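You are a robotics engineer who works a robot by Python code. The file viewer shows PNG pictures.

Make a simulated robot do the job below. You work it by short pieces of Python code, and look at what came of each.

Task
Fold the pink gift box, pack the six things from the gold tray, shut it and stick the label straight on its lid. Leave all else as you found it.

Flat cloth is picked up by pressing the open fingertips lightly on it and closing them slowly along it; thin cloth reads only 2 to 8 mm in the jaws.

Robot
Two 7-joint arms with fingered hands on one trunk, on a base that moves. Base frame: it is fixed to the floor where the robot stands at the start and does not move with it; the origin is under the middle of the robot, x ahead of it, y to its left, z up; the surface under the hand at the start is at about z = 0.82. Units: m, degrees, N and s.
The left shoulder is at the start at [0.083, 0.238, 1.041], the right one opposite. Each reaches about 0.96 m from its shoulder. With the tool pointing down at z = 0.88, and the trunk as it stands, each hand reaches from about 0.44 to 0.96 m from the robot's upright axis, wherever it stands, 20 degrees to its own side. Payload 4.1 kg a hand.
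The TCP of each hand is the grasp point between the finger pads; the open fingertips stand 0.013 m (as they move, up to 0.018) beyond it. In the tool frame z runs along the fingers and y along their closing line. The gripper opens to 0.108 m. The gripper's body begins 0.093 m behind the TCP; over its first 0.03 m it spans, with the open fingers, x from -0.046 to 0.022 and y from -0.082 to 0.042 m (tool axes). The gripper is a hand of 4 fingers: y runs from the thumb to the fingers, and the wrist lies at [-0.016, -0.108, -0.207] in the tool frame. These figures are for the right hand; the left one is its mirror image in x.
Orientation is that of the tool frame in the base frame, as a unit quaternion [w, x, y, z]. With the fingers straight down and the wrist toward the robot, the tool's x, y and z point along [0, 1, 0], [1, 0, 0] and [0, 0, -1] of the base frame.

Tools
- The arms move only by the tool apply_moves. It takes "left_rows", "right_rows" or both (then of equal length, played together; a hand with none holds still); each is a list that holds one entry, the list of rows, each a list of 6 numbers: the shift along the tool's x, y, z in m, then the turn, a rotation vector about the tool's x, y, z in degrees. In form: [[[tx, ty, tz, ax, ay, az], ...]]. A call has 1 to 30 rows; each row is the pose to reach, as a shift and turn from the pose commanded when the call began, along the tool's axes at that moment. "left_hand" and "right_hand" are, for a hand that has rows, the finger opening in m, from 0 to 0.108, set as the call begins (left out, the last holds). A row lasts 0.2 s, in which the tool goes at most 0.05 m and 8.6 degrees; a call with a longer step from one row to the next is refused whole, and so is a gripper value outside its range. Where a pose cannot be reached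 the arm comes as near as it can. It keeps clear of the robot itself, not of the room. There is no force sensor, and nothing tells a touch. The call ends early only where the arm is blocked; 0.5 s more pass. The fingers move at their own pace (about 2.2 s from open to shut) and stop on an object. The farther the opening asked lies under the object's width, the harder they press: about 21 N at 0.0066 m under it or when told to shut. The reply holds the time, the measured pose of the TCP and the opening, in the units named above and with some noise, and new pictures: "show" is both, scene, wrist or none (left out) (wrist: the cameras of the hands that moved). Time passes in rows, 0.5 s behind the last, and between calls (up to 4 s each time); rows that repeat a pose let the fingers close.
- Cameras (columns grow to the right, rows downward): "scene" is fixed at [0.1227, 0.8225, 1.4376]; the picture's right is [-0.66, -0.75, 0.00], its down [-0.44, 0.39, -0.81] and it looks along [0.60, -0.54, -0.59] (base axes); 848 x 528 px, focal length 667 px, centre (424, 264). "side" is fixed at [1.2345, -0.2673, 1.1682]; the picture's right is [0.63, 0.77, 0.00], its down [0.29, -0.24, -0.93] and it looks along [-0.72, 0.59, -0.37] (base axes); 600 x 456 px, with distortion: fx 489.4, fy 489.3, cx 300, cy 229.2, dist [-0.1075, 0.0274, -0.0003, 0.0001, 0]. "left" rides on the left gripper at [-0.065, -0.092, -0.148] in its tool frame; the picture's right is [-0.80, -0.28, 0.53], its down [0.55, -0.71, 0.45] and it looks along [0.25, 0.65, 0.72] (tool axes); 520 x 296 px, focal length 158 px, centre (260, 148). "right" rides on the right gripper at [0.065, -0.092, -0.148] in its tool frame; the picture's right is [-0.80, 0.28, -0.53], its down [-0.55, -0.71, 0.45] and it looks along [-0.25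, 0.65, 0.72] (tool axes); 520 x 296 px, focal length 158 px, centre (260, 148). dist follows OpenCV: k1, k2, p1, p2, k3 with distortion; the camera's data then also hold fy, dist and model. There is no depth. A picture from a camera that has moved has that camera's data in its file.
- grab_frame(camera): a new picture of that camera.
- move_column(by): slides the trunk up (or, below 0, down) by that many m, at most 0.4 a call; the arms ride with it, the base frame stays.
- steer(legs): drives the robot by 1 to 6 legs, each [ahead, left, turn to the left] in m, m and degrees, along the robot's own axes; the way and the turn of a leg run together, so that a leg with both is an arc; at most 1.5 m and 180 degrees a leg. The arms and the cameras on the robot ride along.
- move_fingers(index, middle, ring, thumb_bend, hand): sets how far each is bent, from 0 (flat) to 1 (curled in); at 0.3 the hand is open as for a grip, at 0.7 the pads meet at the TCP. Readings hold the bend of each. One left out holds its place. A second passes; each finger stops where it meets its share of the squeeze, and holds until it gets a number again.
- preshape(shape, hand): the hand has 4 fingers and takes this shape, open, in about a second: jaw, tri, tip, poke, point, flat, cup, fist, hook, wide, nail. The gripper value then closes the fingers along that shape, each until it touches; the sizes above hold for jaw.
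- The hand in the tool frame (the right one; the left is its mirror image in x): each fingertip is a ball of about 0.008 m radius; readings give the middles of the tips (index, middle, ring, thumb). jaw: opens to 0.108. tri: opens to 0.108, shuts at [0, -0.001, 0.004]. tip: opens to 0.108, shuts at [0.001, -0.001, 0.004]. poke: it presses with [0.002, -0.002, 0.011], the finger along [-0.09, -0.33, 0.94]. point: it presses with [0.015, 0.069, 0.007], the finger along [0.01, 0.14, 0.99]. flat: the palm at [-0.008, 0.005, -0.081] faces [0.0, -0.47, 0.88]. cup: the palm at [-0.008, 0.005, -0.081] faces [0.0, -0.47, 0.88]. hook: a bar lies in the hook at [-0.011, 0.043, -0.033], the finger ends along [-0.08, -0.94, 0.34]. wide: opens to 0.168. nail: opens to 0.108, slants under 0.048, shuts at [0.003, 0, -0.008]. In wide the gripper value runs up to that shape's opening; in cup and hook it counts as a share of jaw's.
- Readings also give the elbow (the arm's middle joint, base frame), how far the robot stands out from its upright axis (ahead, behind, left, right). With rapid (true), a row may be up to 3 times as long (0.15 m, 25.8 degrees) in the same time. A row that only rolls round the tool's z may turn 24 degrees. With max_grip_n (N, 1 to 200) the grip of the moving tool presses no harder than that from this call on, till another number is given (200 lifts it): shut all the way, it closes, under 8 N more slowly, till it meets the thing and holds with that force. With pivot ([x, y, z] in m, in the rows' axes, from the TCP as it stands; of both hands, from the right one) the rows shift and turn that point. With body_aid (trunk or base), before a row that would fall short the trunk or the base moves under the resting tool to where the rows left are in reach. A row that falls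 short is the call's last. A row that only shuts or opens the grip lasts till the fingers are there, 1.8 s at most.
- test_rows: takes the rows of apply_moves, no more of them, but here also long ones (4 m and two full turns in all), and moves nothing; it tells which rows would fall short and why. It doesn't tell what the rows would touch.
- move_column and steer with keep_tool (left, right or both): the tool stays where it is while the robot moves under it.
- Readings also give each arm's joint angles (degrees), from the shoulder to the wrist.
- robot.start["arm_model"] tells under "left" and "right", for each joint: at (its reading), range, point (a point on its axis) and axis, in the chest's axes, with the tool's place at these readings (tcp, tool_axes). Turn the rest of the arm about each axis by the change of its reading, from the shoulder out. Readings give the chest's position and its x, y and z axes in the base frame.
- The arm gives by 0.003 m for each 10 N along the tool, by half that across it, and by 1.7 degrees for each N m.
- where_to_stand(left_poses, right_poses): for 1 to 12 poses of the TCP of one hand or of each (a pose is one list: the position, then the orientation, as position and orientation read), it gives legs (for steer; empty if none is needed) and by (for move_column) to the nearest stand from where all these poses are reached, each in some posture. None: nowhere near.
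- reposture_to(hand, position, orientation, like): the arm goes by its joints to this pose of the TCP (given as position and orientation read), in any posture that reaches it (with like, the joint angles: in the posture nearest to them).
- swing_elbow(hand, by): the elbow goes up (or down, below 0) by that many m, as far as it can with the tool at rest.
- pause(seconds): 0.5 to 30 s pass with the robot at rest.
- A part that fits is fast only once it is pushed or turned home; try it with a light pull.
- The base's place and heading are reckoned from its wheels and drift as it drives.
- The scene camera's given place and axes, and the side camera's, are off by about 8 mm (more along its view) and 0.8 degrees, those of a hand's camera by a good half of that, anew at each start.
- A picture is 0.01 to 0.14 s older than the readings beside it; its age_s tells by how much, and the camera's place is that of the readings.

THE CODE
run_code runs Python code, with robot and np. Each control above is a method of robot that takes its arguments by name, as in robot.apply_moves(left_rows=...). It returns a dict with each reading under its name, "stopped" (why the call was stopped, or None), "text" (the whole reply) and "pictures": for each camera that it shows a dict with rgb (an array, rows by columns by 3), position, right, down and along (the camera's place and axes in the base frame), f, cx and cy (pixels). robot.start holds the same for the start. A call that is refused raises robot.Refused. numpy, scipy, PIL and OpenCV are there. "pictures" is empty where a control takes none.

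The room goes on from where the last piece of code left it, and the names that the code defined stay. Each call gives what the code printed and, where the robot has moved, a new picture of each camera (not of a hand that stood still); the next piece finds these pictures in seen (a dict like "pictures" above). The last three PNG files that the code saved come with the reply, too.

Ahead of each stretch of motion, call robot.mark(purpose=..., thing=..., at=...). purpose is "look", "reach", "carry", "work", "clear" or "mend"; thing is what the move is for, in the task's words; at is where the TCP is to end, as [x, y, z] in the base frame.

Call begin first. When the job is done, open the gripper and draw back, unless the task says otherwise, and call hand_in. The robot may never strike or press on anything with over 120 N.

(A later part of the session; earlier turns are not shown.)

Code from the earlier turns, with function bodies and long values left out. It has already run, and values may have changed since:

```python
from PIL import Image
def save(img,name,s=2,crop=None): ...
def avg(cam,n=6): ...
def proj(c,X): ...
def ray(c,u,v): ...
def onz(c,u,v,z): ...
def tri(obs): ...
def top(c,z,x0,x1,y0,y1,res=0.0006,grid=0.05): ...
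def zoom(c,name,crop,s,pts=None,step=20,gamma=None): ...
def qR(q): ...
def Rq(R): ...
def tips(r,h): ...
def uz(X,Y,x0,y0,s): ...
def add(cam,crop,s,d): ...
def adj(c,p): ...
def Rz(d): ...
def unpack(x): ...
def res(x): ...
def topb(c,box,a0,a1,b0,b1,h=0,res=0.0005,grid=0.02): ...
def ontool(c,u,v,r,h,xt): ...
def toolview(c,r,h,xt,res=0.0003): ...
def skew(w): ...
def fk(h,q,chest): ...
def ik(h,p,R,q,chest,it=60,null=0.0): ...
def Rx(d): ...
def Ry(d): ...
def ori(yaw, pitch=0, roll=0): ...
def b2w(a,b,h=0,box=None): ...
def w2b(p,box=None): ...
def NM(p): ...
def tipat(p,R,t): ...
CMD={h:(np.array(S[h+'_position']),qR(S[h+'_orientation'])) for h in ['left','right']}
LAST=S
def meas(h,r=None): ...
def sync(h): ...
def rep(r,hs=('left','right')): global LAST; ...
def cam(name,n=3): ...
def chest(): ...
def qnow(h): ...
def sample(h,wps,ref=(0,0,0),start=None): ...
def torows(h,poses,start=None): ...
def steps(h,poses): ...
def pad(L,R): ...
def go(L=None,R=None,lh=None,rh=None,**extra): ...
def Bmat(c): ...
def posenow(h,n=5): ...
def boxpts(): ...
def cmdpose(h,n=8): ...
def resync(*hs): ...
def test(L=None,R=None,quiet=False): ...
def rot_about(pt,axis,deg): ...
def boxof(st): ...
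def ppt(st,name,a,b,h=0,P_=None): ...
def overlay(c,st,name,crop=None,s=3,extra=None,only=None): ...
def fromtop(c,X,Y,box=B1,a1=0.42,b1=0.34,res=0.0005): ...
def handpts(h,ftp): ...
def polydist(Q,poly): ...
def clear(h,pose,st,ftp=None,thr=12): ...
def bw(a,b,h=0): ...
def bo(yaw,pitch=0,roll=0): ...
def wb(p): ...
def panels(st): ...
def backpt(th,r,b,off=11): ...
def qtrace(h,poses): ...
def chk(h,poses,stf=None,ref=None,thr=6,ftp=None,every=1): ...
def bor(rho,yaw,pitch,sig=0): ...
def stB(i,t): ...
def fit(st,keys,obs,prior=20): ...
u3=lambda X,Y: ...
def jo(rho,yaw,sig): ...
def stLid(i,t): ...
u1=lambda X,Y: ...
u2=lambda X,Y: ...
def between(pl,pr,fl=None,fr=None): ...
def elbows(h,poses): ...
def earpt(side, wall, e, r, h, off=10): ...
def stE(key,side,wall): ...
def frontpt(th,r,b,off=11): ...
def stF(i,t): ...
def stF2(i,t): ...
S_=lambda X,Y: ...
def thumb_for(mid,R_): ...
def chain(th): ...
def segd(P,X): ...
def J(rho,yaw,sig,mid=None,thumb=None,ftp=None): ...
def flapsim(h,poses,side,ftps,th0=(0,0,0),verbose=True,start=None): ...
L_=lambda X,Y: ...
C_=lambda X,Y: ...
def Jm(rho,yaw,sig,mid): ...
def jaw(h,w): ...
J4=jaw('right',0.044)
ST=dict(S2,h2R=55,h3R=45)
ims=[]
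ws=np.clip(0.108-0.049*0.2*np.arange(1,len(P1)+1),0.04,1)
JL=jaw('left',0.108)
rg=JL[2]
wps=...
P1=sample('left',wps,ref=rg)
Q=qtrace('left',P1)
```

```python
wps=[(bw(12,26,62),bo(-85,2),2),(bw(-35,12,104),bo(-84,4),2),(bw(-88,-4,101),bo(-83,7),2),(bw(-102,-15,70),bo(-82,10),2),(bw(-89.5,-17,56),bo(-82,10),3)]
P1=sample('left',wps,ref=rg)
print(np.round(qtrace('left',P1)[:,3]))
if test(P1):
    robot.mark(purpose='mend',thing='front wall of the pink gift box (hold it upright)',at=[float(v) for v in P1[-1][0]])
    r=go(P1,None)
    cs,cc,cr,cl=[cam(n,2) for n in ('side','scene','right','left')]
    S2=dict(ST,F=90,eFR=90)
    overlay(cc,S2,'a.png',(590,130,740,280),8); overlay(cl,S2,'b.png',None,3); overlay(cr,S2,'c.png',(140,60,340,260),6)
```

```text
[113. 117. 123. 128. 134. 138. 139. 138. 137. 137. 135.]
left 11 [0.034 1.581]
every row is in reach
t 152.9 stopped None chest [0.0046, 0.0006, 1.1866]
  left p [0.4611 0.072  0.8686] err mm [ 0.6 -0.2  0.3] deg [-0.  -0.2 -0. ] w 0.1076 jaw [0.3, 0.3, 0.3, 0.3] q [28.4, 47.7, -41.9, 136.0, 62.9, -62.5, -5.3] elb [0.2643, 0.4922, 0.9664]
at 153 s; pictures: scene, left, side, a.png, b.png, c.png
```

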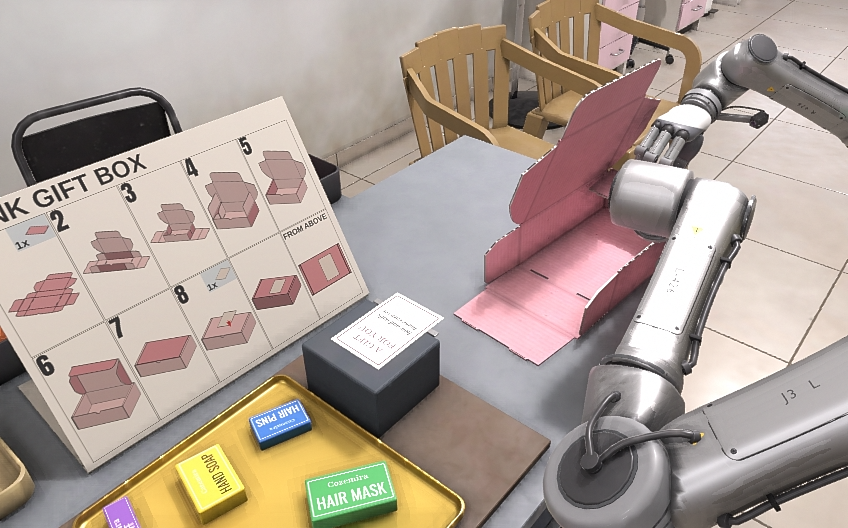

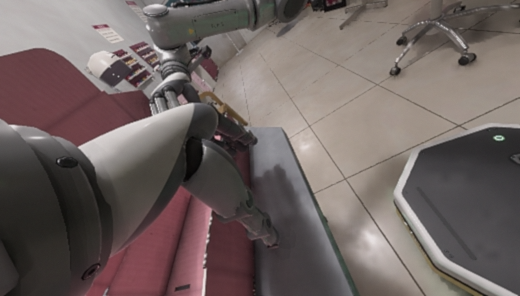

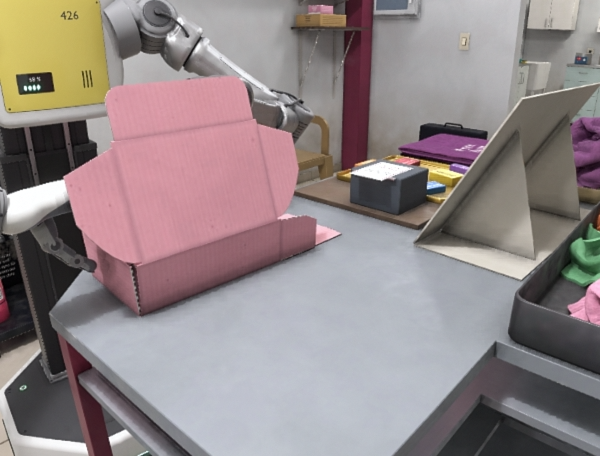

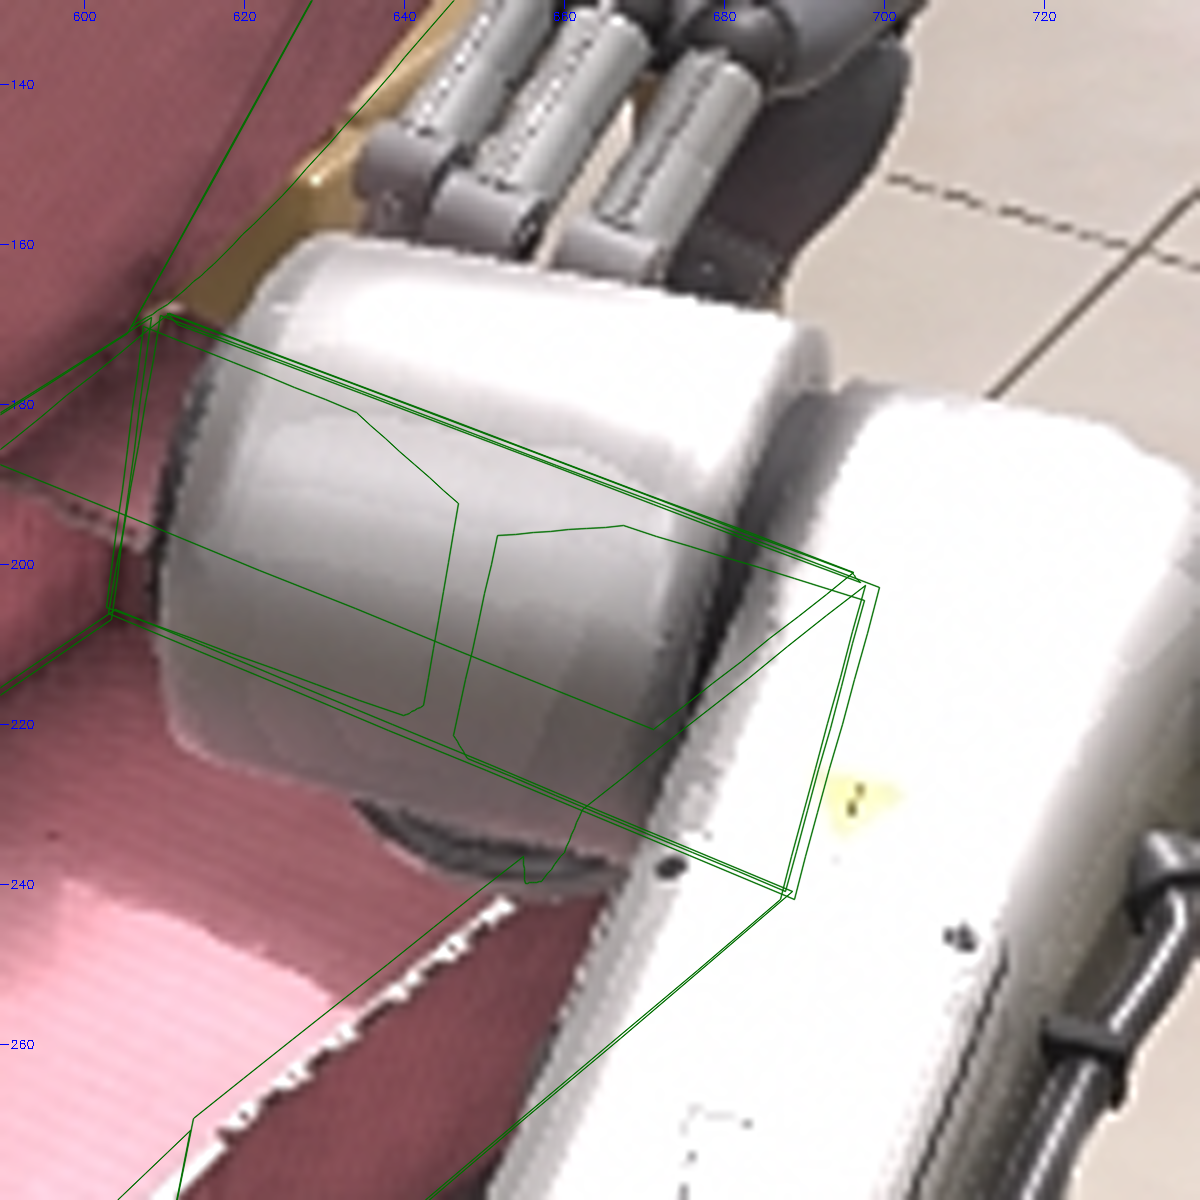

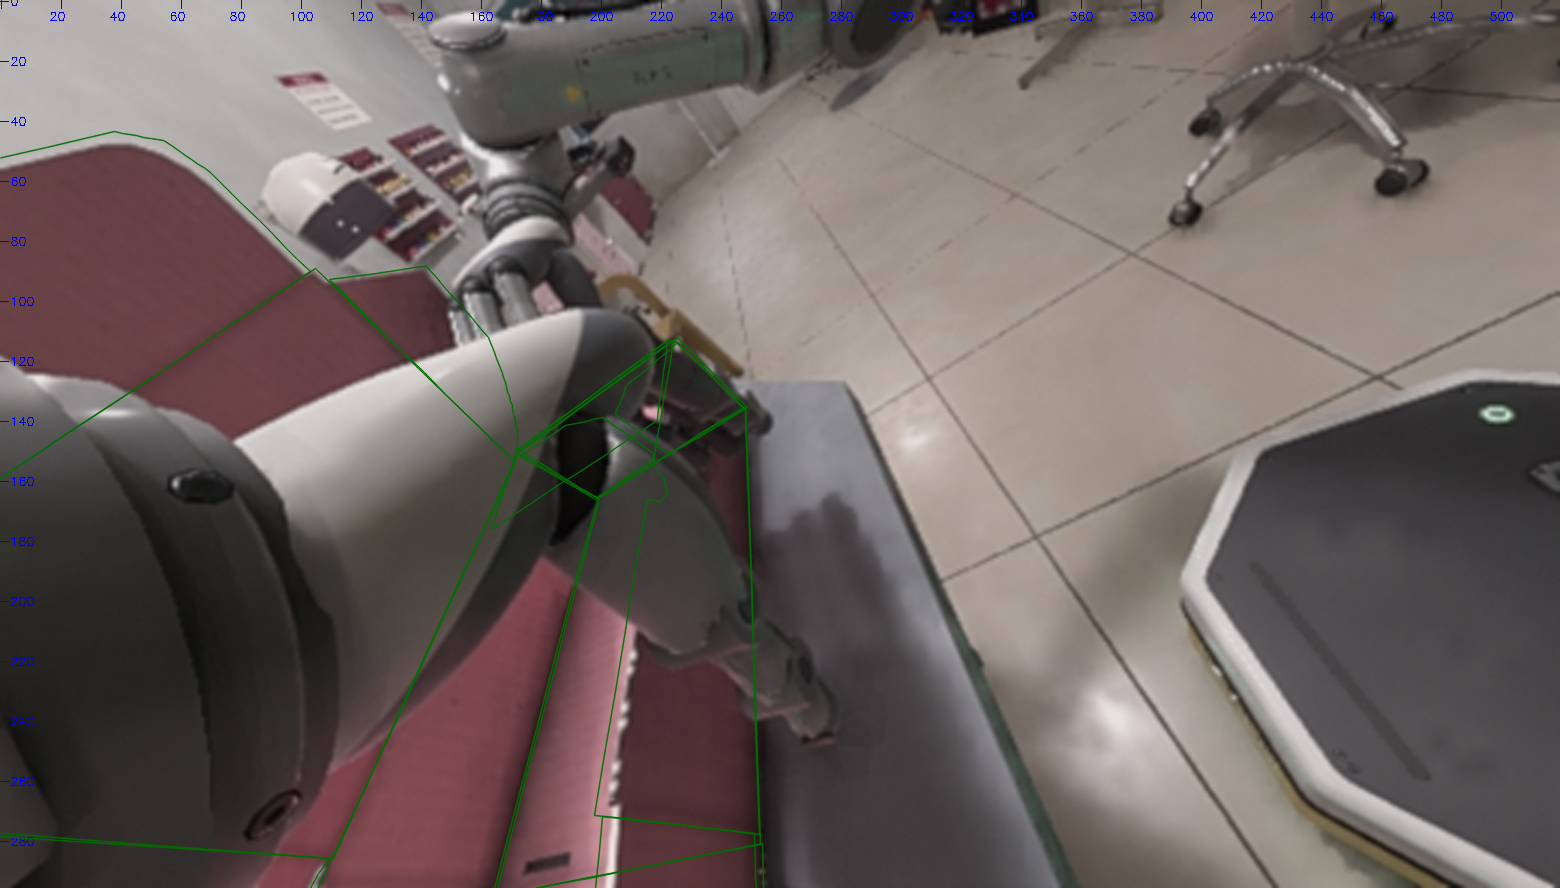

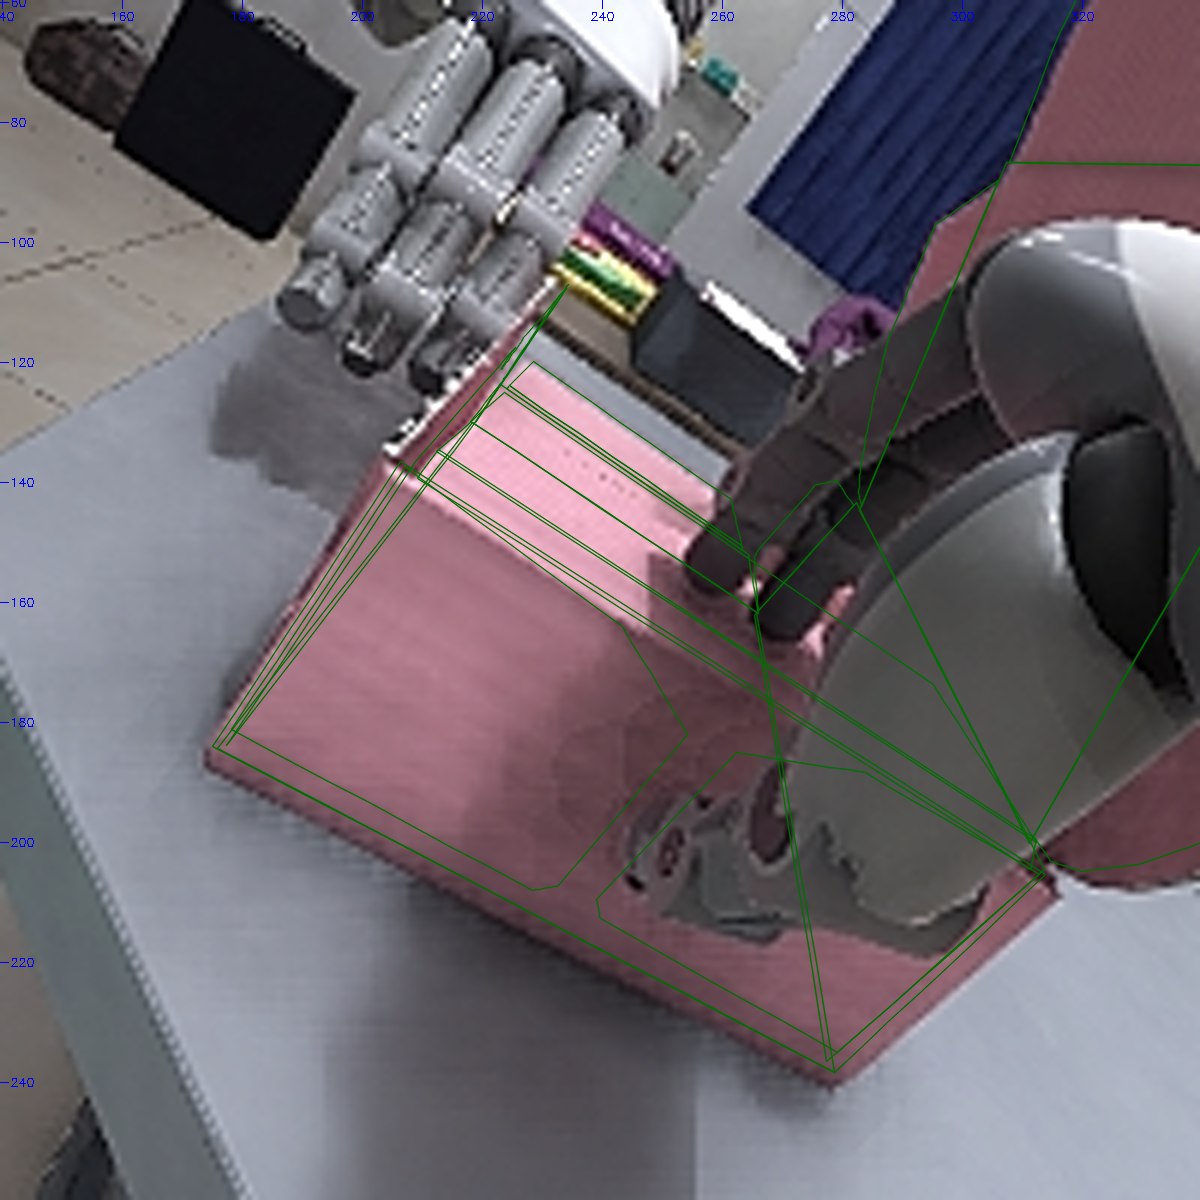

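```python
cr=cam('right',8); cl=cam('left',4)
zoom(cr,'a.png',(185,110,245,170),16,gamma=1.3); zoom(cl,'b.png',(195,100,275,180),12,gamma=0.6)
```

```text
at 153 s; pictures: a.png, b.png
```

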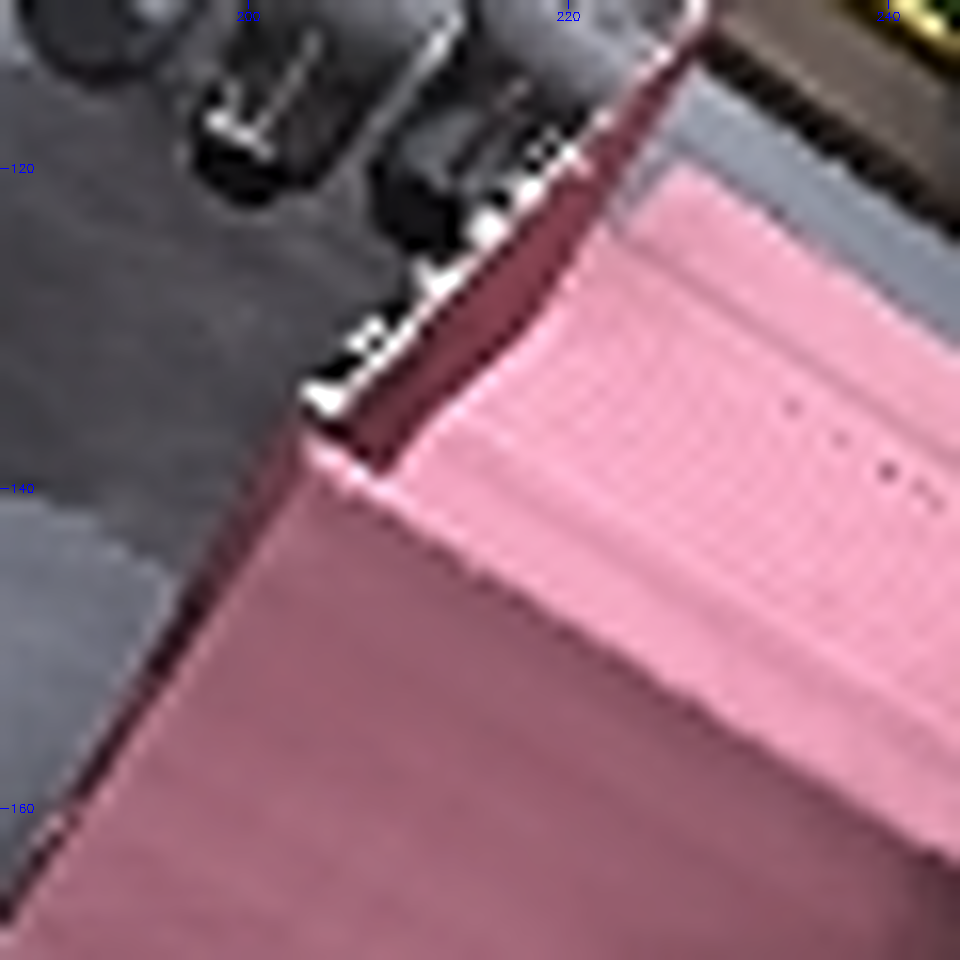

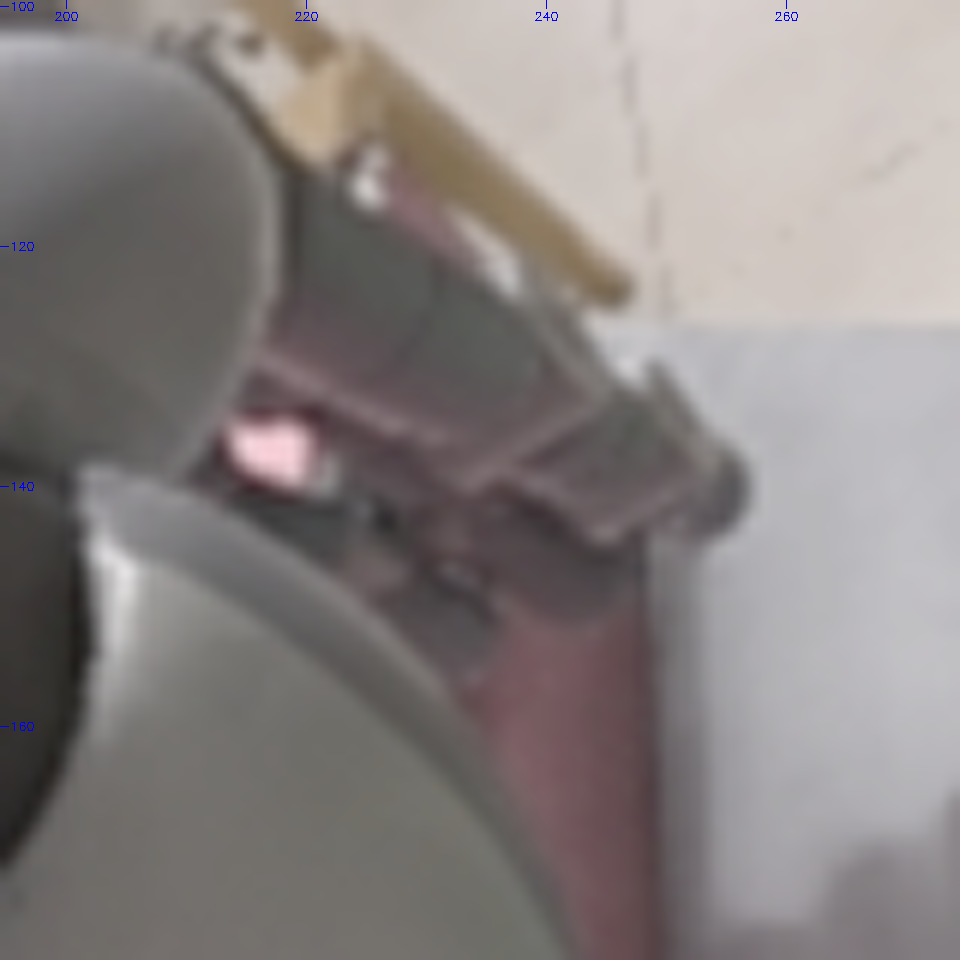

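```python
def jl(sig,lean,yaw=90,rho=0): return Rz(ST['psi'])@Ry(-lean)@Rz(-ST['psi'])@jo(rho,yaw,sig)
ST.update(F=88,eFR=90,h1R=89)
ix=J4[0]
P1=sample('right',[(bw(-21,-86,74),jl(63,5),2),(bw(-25,-79,59),jl(72,10),3)],ref=ix)
Q=qtrace('right',P1)
for i,ps in enumerate(P1):
    print(i,np.round(wb(ps[0]+J4@ps[1].T)).astype(int).tolist(),clear('right',ps,dict(ST,h2R=63,h3R=63),J4,10),between(CMD['left'],ps,JL,J4),np.round(Q[i]).astype(int))
pl,Rl=CMD['left']; d=Rz(ST['psi'])@np.array([0.002,0,0])
Lp=[(pl+d,Rl)]*len(P1)
test(Lp,P1)
```

```text
0 [[-19, -91, 77], [0, -91, 78], [18, -94, 83], [-7, -144, 50]] index/iR 7, middle/iR 8 89 [ 33  35 -22 101 101 -72 -54   0]
1 [[-21, -86, 74], [-3, -86, 75], [15, -88, 81], [-8, -140, 49]] thumb/oR 6, index/iR 8, middle/iR 9 83 [ 33  35 -23 104  97 -71 -53   0]
2 [[-23, -83, 70], [-4, -83, 72], [13, -84, 78], [-9, -138, 48]] thumb/eFR 8, thumb/oR 4, index/iR 6, middle/iR 8 79 [ 34  36 -25 106  94 -70 -51   0]
3 [[-24, -80, 65], [-6, -80, 67], [11, -82, 74], [-11, -136, 47]] thumb/eFR 7, thumb/oR 3, index/iR 4, middle/iR 6 75 [ 34  36 -27 109  90 -70 -49   0]
4 [[-25, -79, 59], [-7, -79, 62], [10, -80, 69], [-11, -136, 44]] thumb/eFR 7, thumb/oR 3, index/iR 0, middle/iR 2, ring/iR 7 71 [ 34  36 -28 110  86 -69 -48   0]
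left 5 [0.002 0.   ]
right 5 [0.008 3.537]
every row is in reach
at 153 s; pictures: scene, side
```

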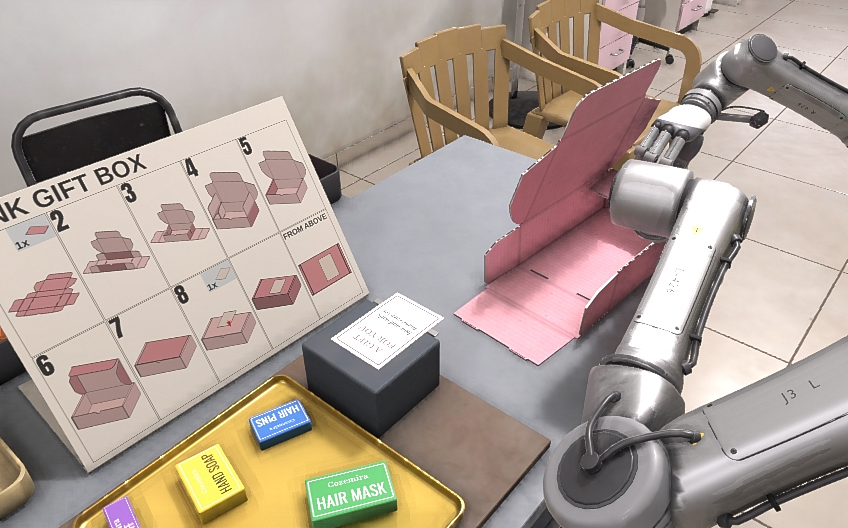

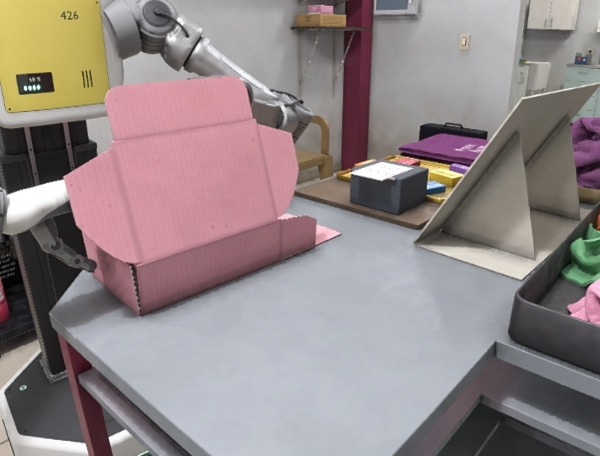

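```python
robot.mark(purpose='work',thing='right inner wall of the pink gift box',at=[float(v) for v in P1[3][0]])
r=go(Lp[:4],P1[:4])
cc,cr=[cam(n,2) for n in ('scene','right')]
S2=dict(ST,h2R=60,h3R=58)
overlay(cc,S2,'a.png',(560,130,710,280),8); overlay(cr,S2,'c.png',(140,60,340,260),6)
print(np.round(wb(tips(LAST,'right')),1))
```

```text
t 154.2 stopped None chest [0.0047, 0.0005, 1.1866]
  left p [0.4617 0.072  0.8683] err mm [-0.8 -0.3 -0. ] deg [ 0.1 -0.1 -0.1] w 0.1057 jaw [0.3, 0.3, 0.3, 0.3] q [28.7, 47.7, -41.9, 135.7, 63.2, -62.5, -5.5] elb [0.2668, 0.4917, 0.9666]
  right p [ 0.5821 -0.0669  0.8844] err mm [0.8 1.3 1.7] deg [-0.   0.1 -0.1] w 0.0439 jaw [0.54, 0.54, 0.54, 0.54] q [34.1, 36.0, -26.6, 109.2, 89.4, -69.7, -48.5] elb [0.3131, -0.4276, 0.9478]
[[ -24.1  -78.4   66.8]
 [  -6.4  -79.7   68.8]
 [  10.9  -80.2   74.7]
 [  -9.4 -135.7   49. ]]
at 154 s; pictures: scene, right, side, a.png, c.png
```

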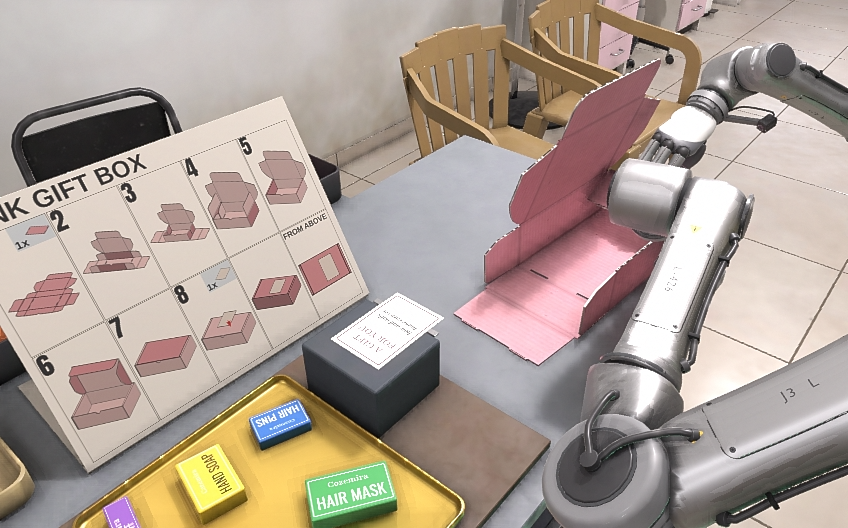

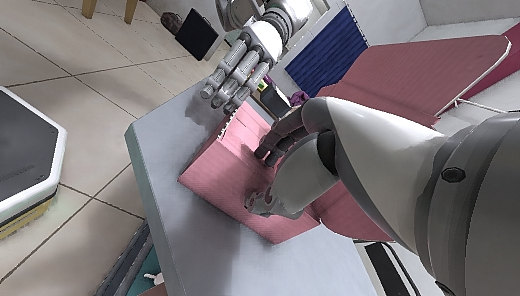

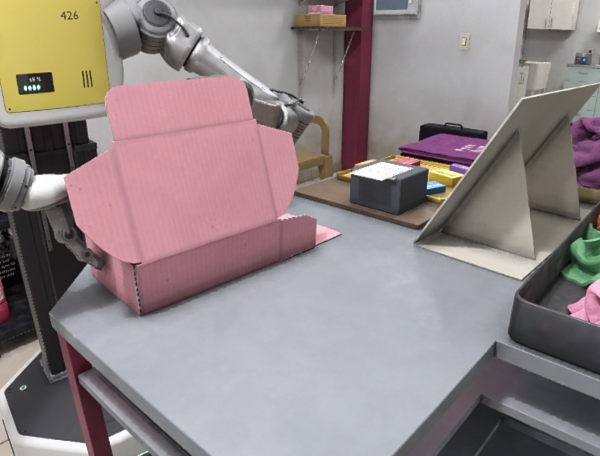

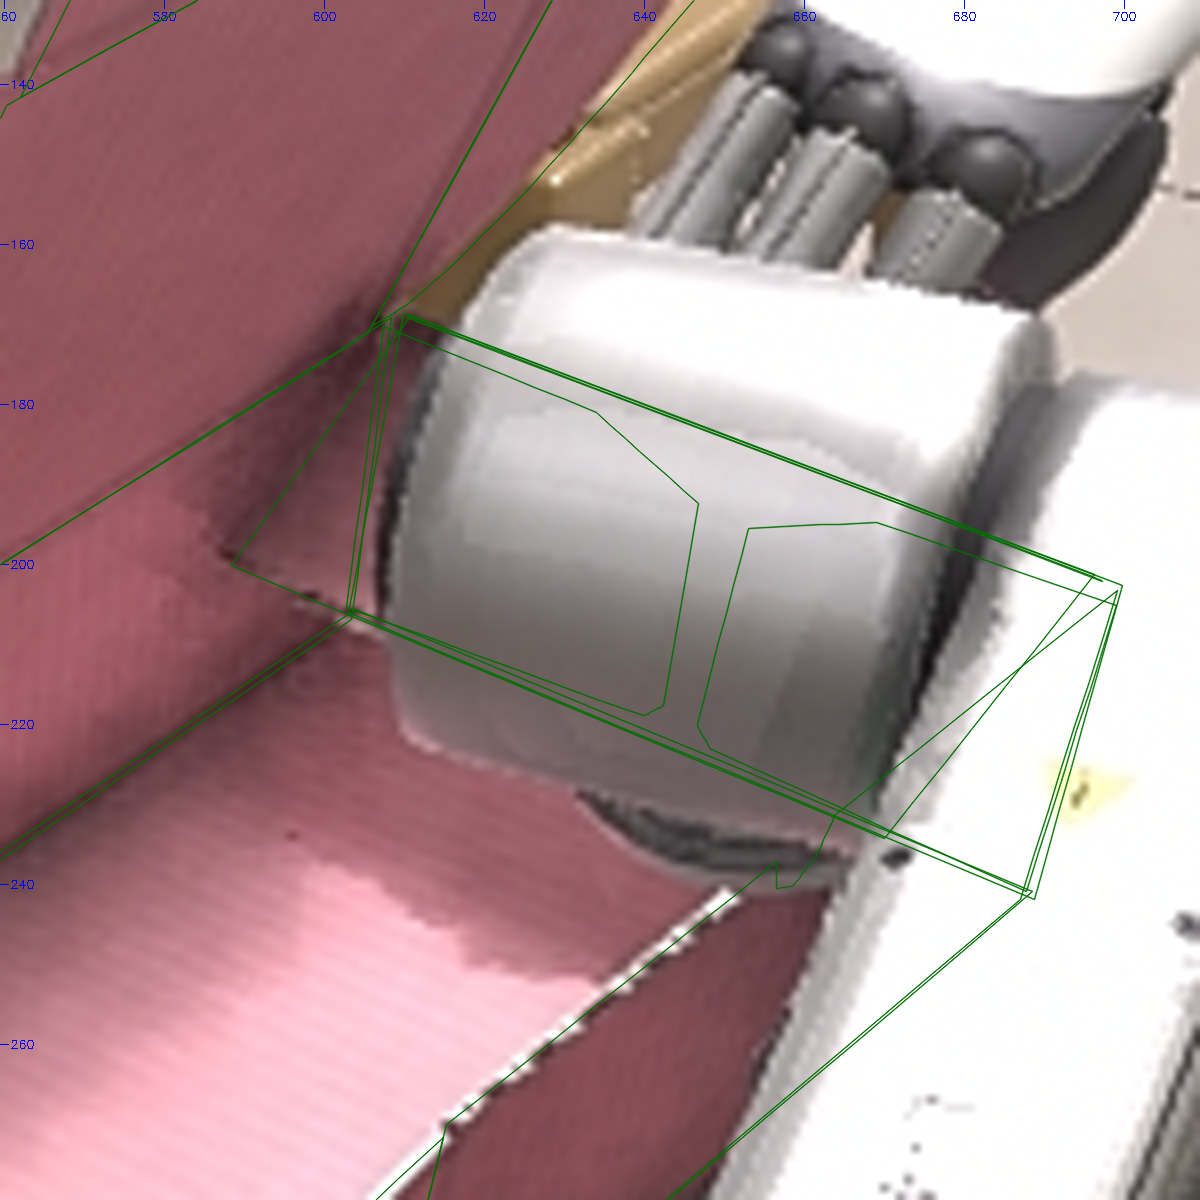

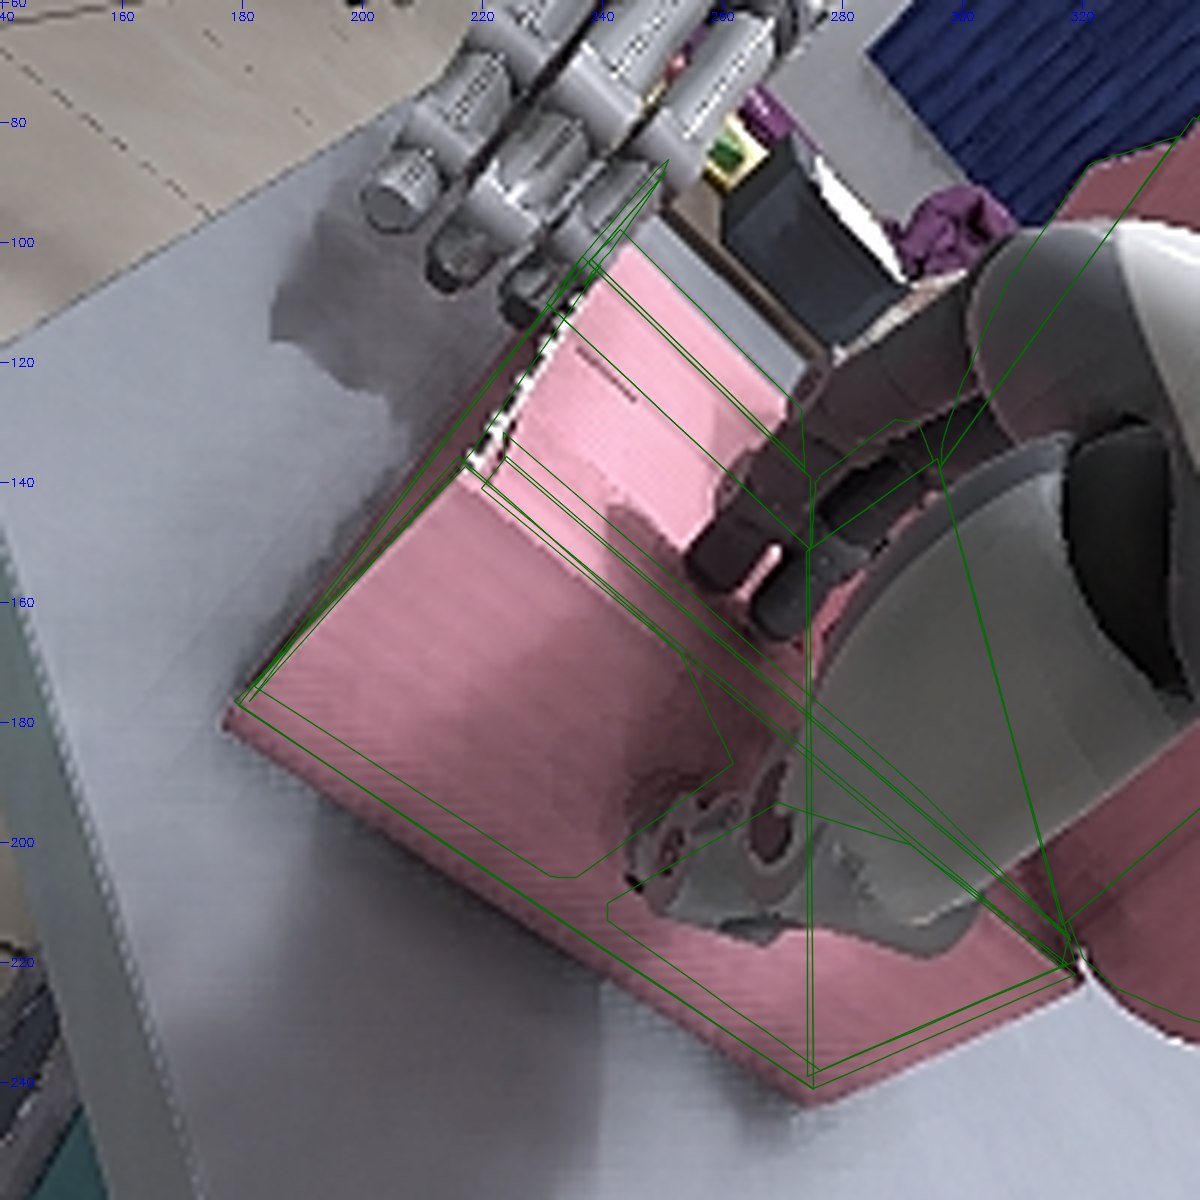

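```python
P1=sample('right',[(bw(-24,-76,50),jl(80,9),2),(bw(-23,-77,33),jl(88,7),2)],ref=ix)
P2=sample('right',[(bw(-13,-119.7,31),jl(90,6),3),(bw(-13,-119.7,30),jl(90,6),3)],start=P1[-1])
for i,ps in enumerate(P1): print(i,np.round(wb(ps[0]+J4@ps[1].T)).astype(int).tolist(),clear('right',ps,dict(ST,h2R=73,h3R=73),J4,8))
print(clear('right',P2[-1],dict(ST,h2R=90,h3R=90,h1R=90),jaw('right',0.01),10))
if test(None,P1+P2):
    robot.mark(purpose='work',thing='right inner wall of the pink gift box',at=[float(v) for v in P2[-1][0]])
    r=go(None,P1)
    e=np.linalg.norm(meas('right')[0]-CMD['right'][0])
    if e<0.005:
        r=go(None,P2,rh=0.0); print(r['text'])
    cc,cr=[cam(n,2) for n in ('scene','right')]
    S2=dict(ST,h1R=90,h2R=90,h3R=90)
    overlay(cc,S2,'a.png',(560,130,710,280),8); overlay(cr,S2,'c.png',(140,60,340,260),6)
    print(np.round(wb(tips(LAST,'right')),1))
```

```text
0 [[-24, -77, 58], [-6, -77, 60], [11, -78, 67], [-11, -135, 45]] thumb/eFR 6, thumb/oR 2
1 [[-24, -76, 50], [-6, -76, 53], [11, -77, 60], [-12, -135, 43]] thumb/eFR 5, thumb/oR 2
2 [[-24, -76, 42], [-5, -76, 44], [12, -77, 51], [-12, -136, 39]] thumb/eFR 6, thumb/oR 2, index/iR 6, middle/iR 7
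3 [[-23, -77, 33], [-5, -77, 35], [13, -77, 42], [-12, -137, 34]] thumb/eFR 7, thumb/oR 4, index/iR 0, middle/iR 1, ring/iR 5
index/eFR 4, middle/eFR 4, thumb/eFR 3, middle/eBR 7, ring/eBR 5, index/oR 7, middle/oR 7, ring/oR 7, thumb/oR 0, index/iR 0, middle/iR 0, ring/iR 0, thumb/iR 7
right 10 [0.007 5.51 ]
every row is in reach
t 155.4 stopped None chest [0.005, 0.0011, 1.1866]
  right p [ 0.5823 -0.065   0.8608] err mm [1.3 0.8 0.4] deg [-0.2  0.2 -0. ] w 0.0432 jaw [0.54, 0.54, 0.54, 0.54] q [40.7, 35.8, -37.7, 111.6, 73.9, -76.3, -34.1] elb [0.3449, -0.4174, 0.9702]
t 157.8 stopped None chest [0.0047, -0.0006, 1.1856]
  right p [ 0.5832 -0.0794  0.8533] err mm [-0.6 -1.  -0.1] deg [-0.   0.3  0.3] w 0.0243 jaw [0.62, 0.62, 0.63, 0.62] q [41.1, 36.7, -38.1, 110.5, 74.8, -77.5, -34.9] elb [0.3481, -0.4185, 0.9765]
clock: 157.8
left_position: [0.4619, 0.0721, 0.8681]
left_orientation: [0.085, 0.991, 0.105, 0.011]
left_grip_width: 0.1056
left_shape: jaw
left_bend: [0.3, 0.3, 0.3, 0.31]
left_fingertips: [[-0.009, 0.0604, 0.0035], [0.0101, 0.062, 0.0047], [0.0267, 0.0624, 0.0011], [0.0073, -0.0611, 0.0017]]
left_joint angles: [28.7, 47.7, -41.9, 135.7, 63.1, -62.6, -5.3]
left_elbow: [0.2632, 0.4915, 0.9647]
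right_position: [0.5832, -0.0794, 0.8533]
right_orientation: [0.05, -0.037, 0.998, 0.002]
right_grip_width: 0.0243
right_shape: jaw
right_bend: [0.62, 0.62, 0.63, 0.62]
right_fingertips: [[0.0073, 0.0193, 0.0043], [-0.0109, 0.0173, 0.004], [-0.0277, 0.0166, 0.0003], [-0.0003, -0.0165, 0.0017]]
right_joint angles: [41.1, 36.7, -38.1, 110.5, 74.8, -77.5, -34.9]
right_elbow: [0.3481, -0.4185, 0.9765]
right joints allow a turn about the tool's z of: [140.0, -170.0]
trunk travel left (down, up): [-0.694, 0.246]
robot x, y, heading: [-0.0004, 0.0025, -0.1]
stands out: [0.637, 0.289, 0.572, 0.5]
chest position: [0.0047, -0.0006, 1.1856]
chest axes: [[1.0, 0.0, -0.0037], [0.0, 1.0, -0.0002], [0.0037, 0.0002, 1.0]]
[[ -20.6 -101.4   24.9]
 [  -2.5 -103.3   27. ]
 [  13.8 -103.9   32.4]
 [ -13.1 -137.1   28.2]]
at 158 s; pictures: scene, right, side, a.png, c.png
```

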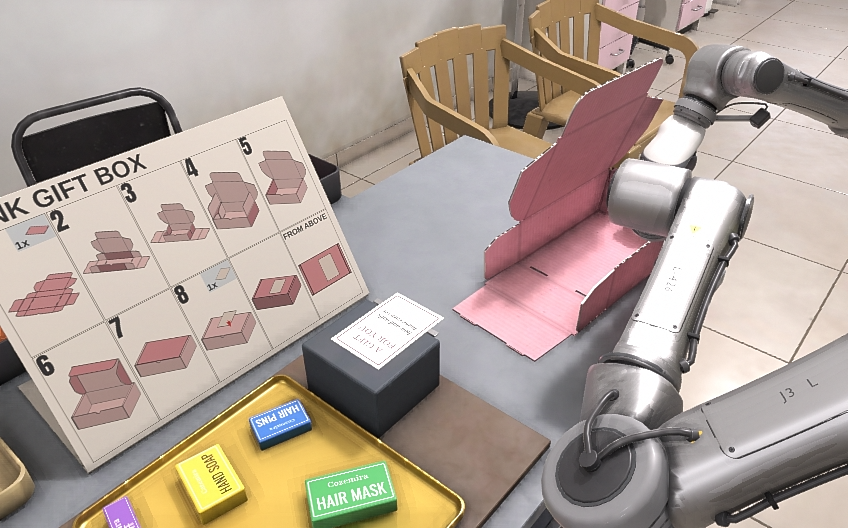

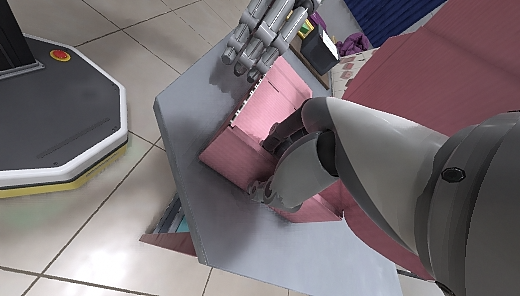

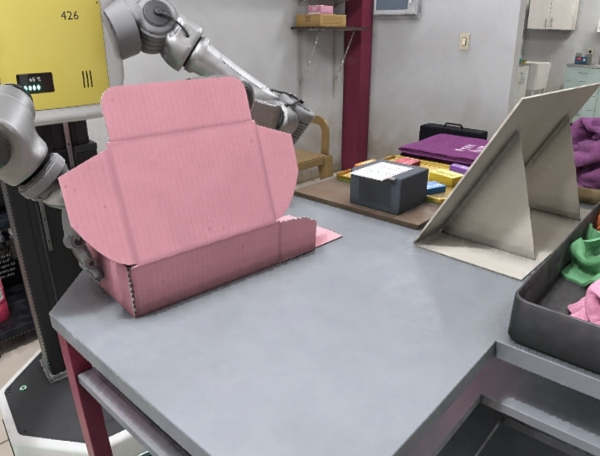

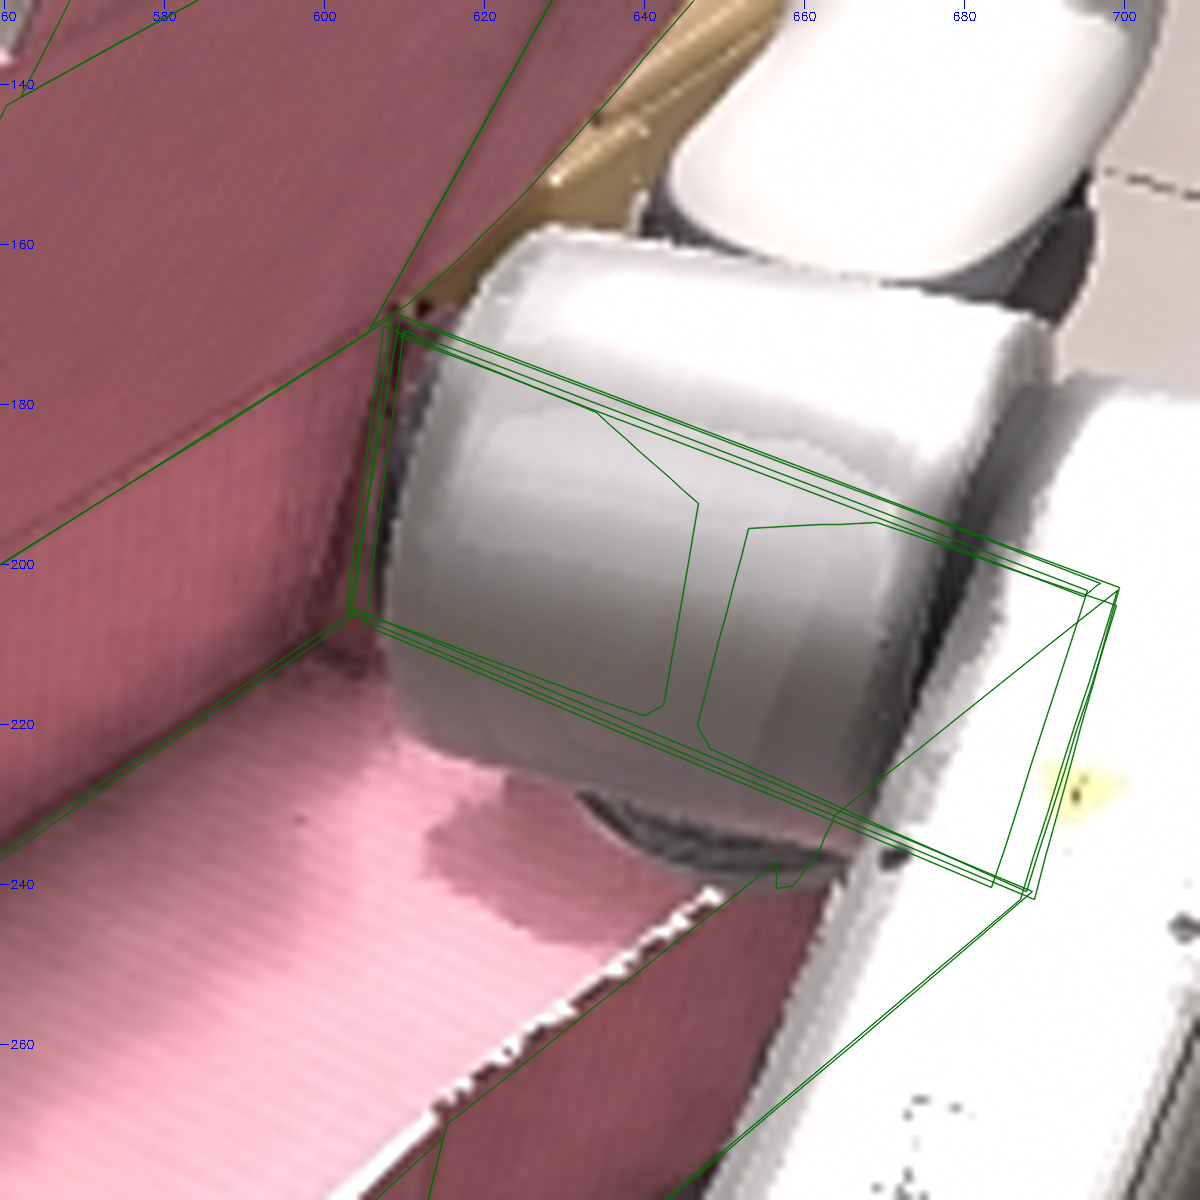

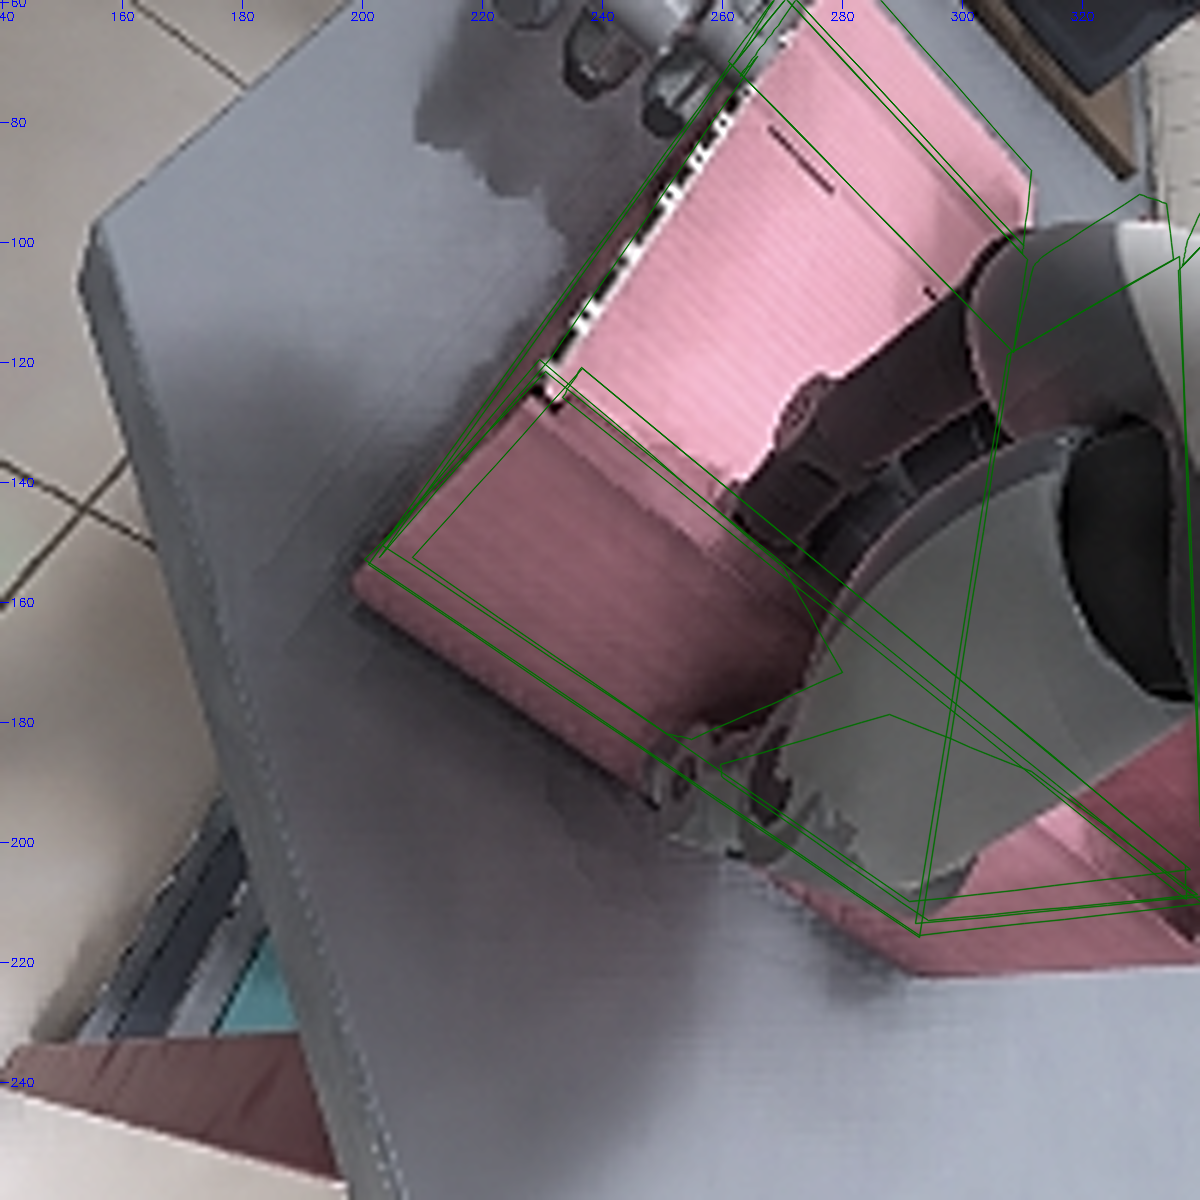

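```python
r=robot.pause(seconds=1.0); rep(r); print([k for k in r.keys() if k not in ('text','pictures')])
cs,cc,cr,cl=[cam(n,3) for n in ('side','scene','right','left')]
zoom(cr,'a.png',(190,100,370,240),7,gamma=0.8); overlay(cs,dict(ST,h1R=90,h2R=90,h3R=90),'b.png',(40,170,360,340),4); overlay(cc,dict(ST,h1R=90,h2R=90,h3R=90),'c.png',(440,150,680,380),5)
```

```text
t 158.8 stopped None chest [0.0046, -0.0006, 1.1856]
  left p [0.4619 0.0722 0.8681] err mm [-0.6 -0.1 -0.2] deg [ 0.2 -0.2  0.2] w 0.1056 jaw [0.3, 0.3, 0.3, 0.31] q [28.7, 47.6, -41.9, 135.7, 63.1, -62.6, -5.3] elb [0.266, 0.4921, 0.9662]
  right p [ 0.5833 -0.0795  0.8536] err mm [-0.5 -1.1  0.2] deg [-0.1  0.3  0.1] w 0.0209 jaw [0.63, 0.63, 0.64, 0.63] q [41.1, 36.7, -38.1, 110.5, 74.8, -77.5, -34.9] elb [0.3441, -0.4213, 0.9729]
['stopped', 'clock', 'left_position', 'left_orientation', 'left_grip_width', 'left_shape', 'left_bend', 'left_fingertips', 'left_joint angles', 'left_elbow', 'right_position', 'right_orientation', 'right_grip_width', 'right_shape', 'right_bend', 'right_fingertips', 'right_joint angles', 'right_elbow', 'trunk travel left (down, up)', 'robot x, y, heading', 'stands out', 'chest position', 'chest axes']
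at 159 s; pictures: scene, right, side, a.png, b.png, c.png
```

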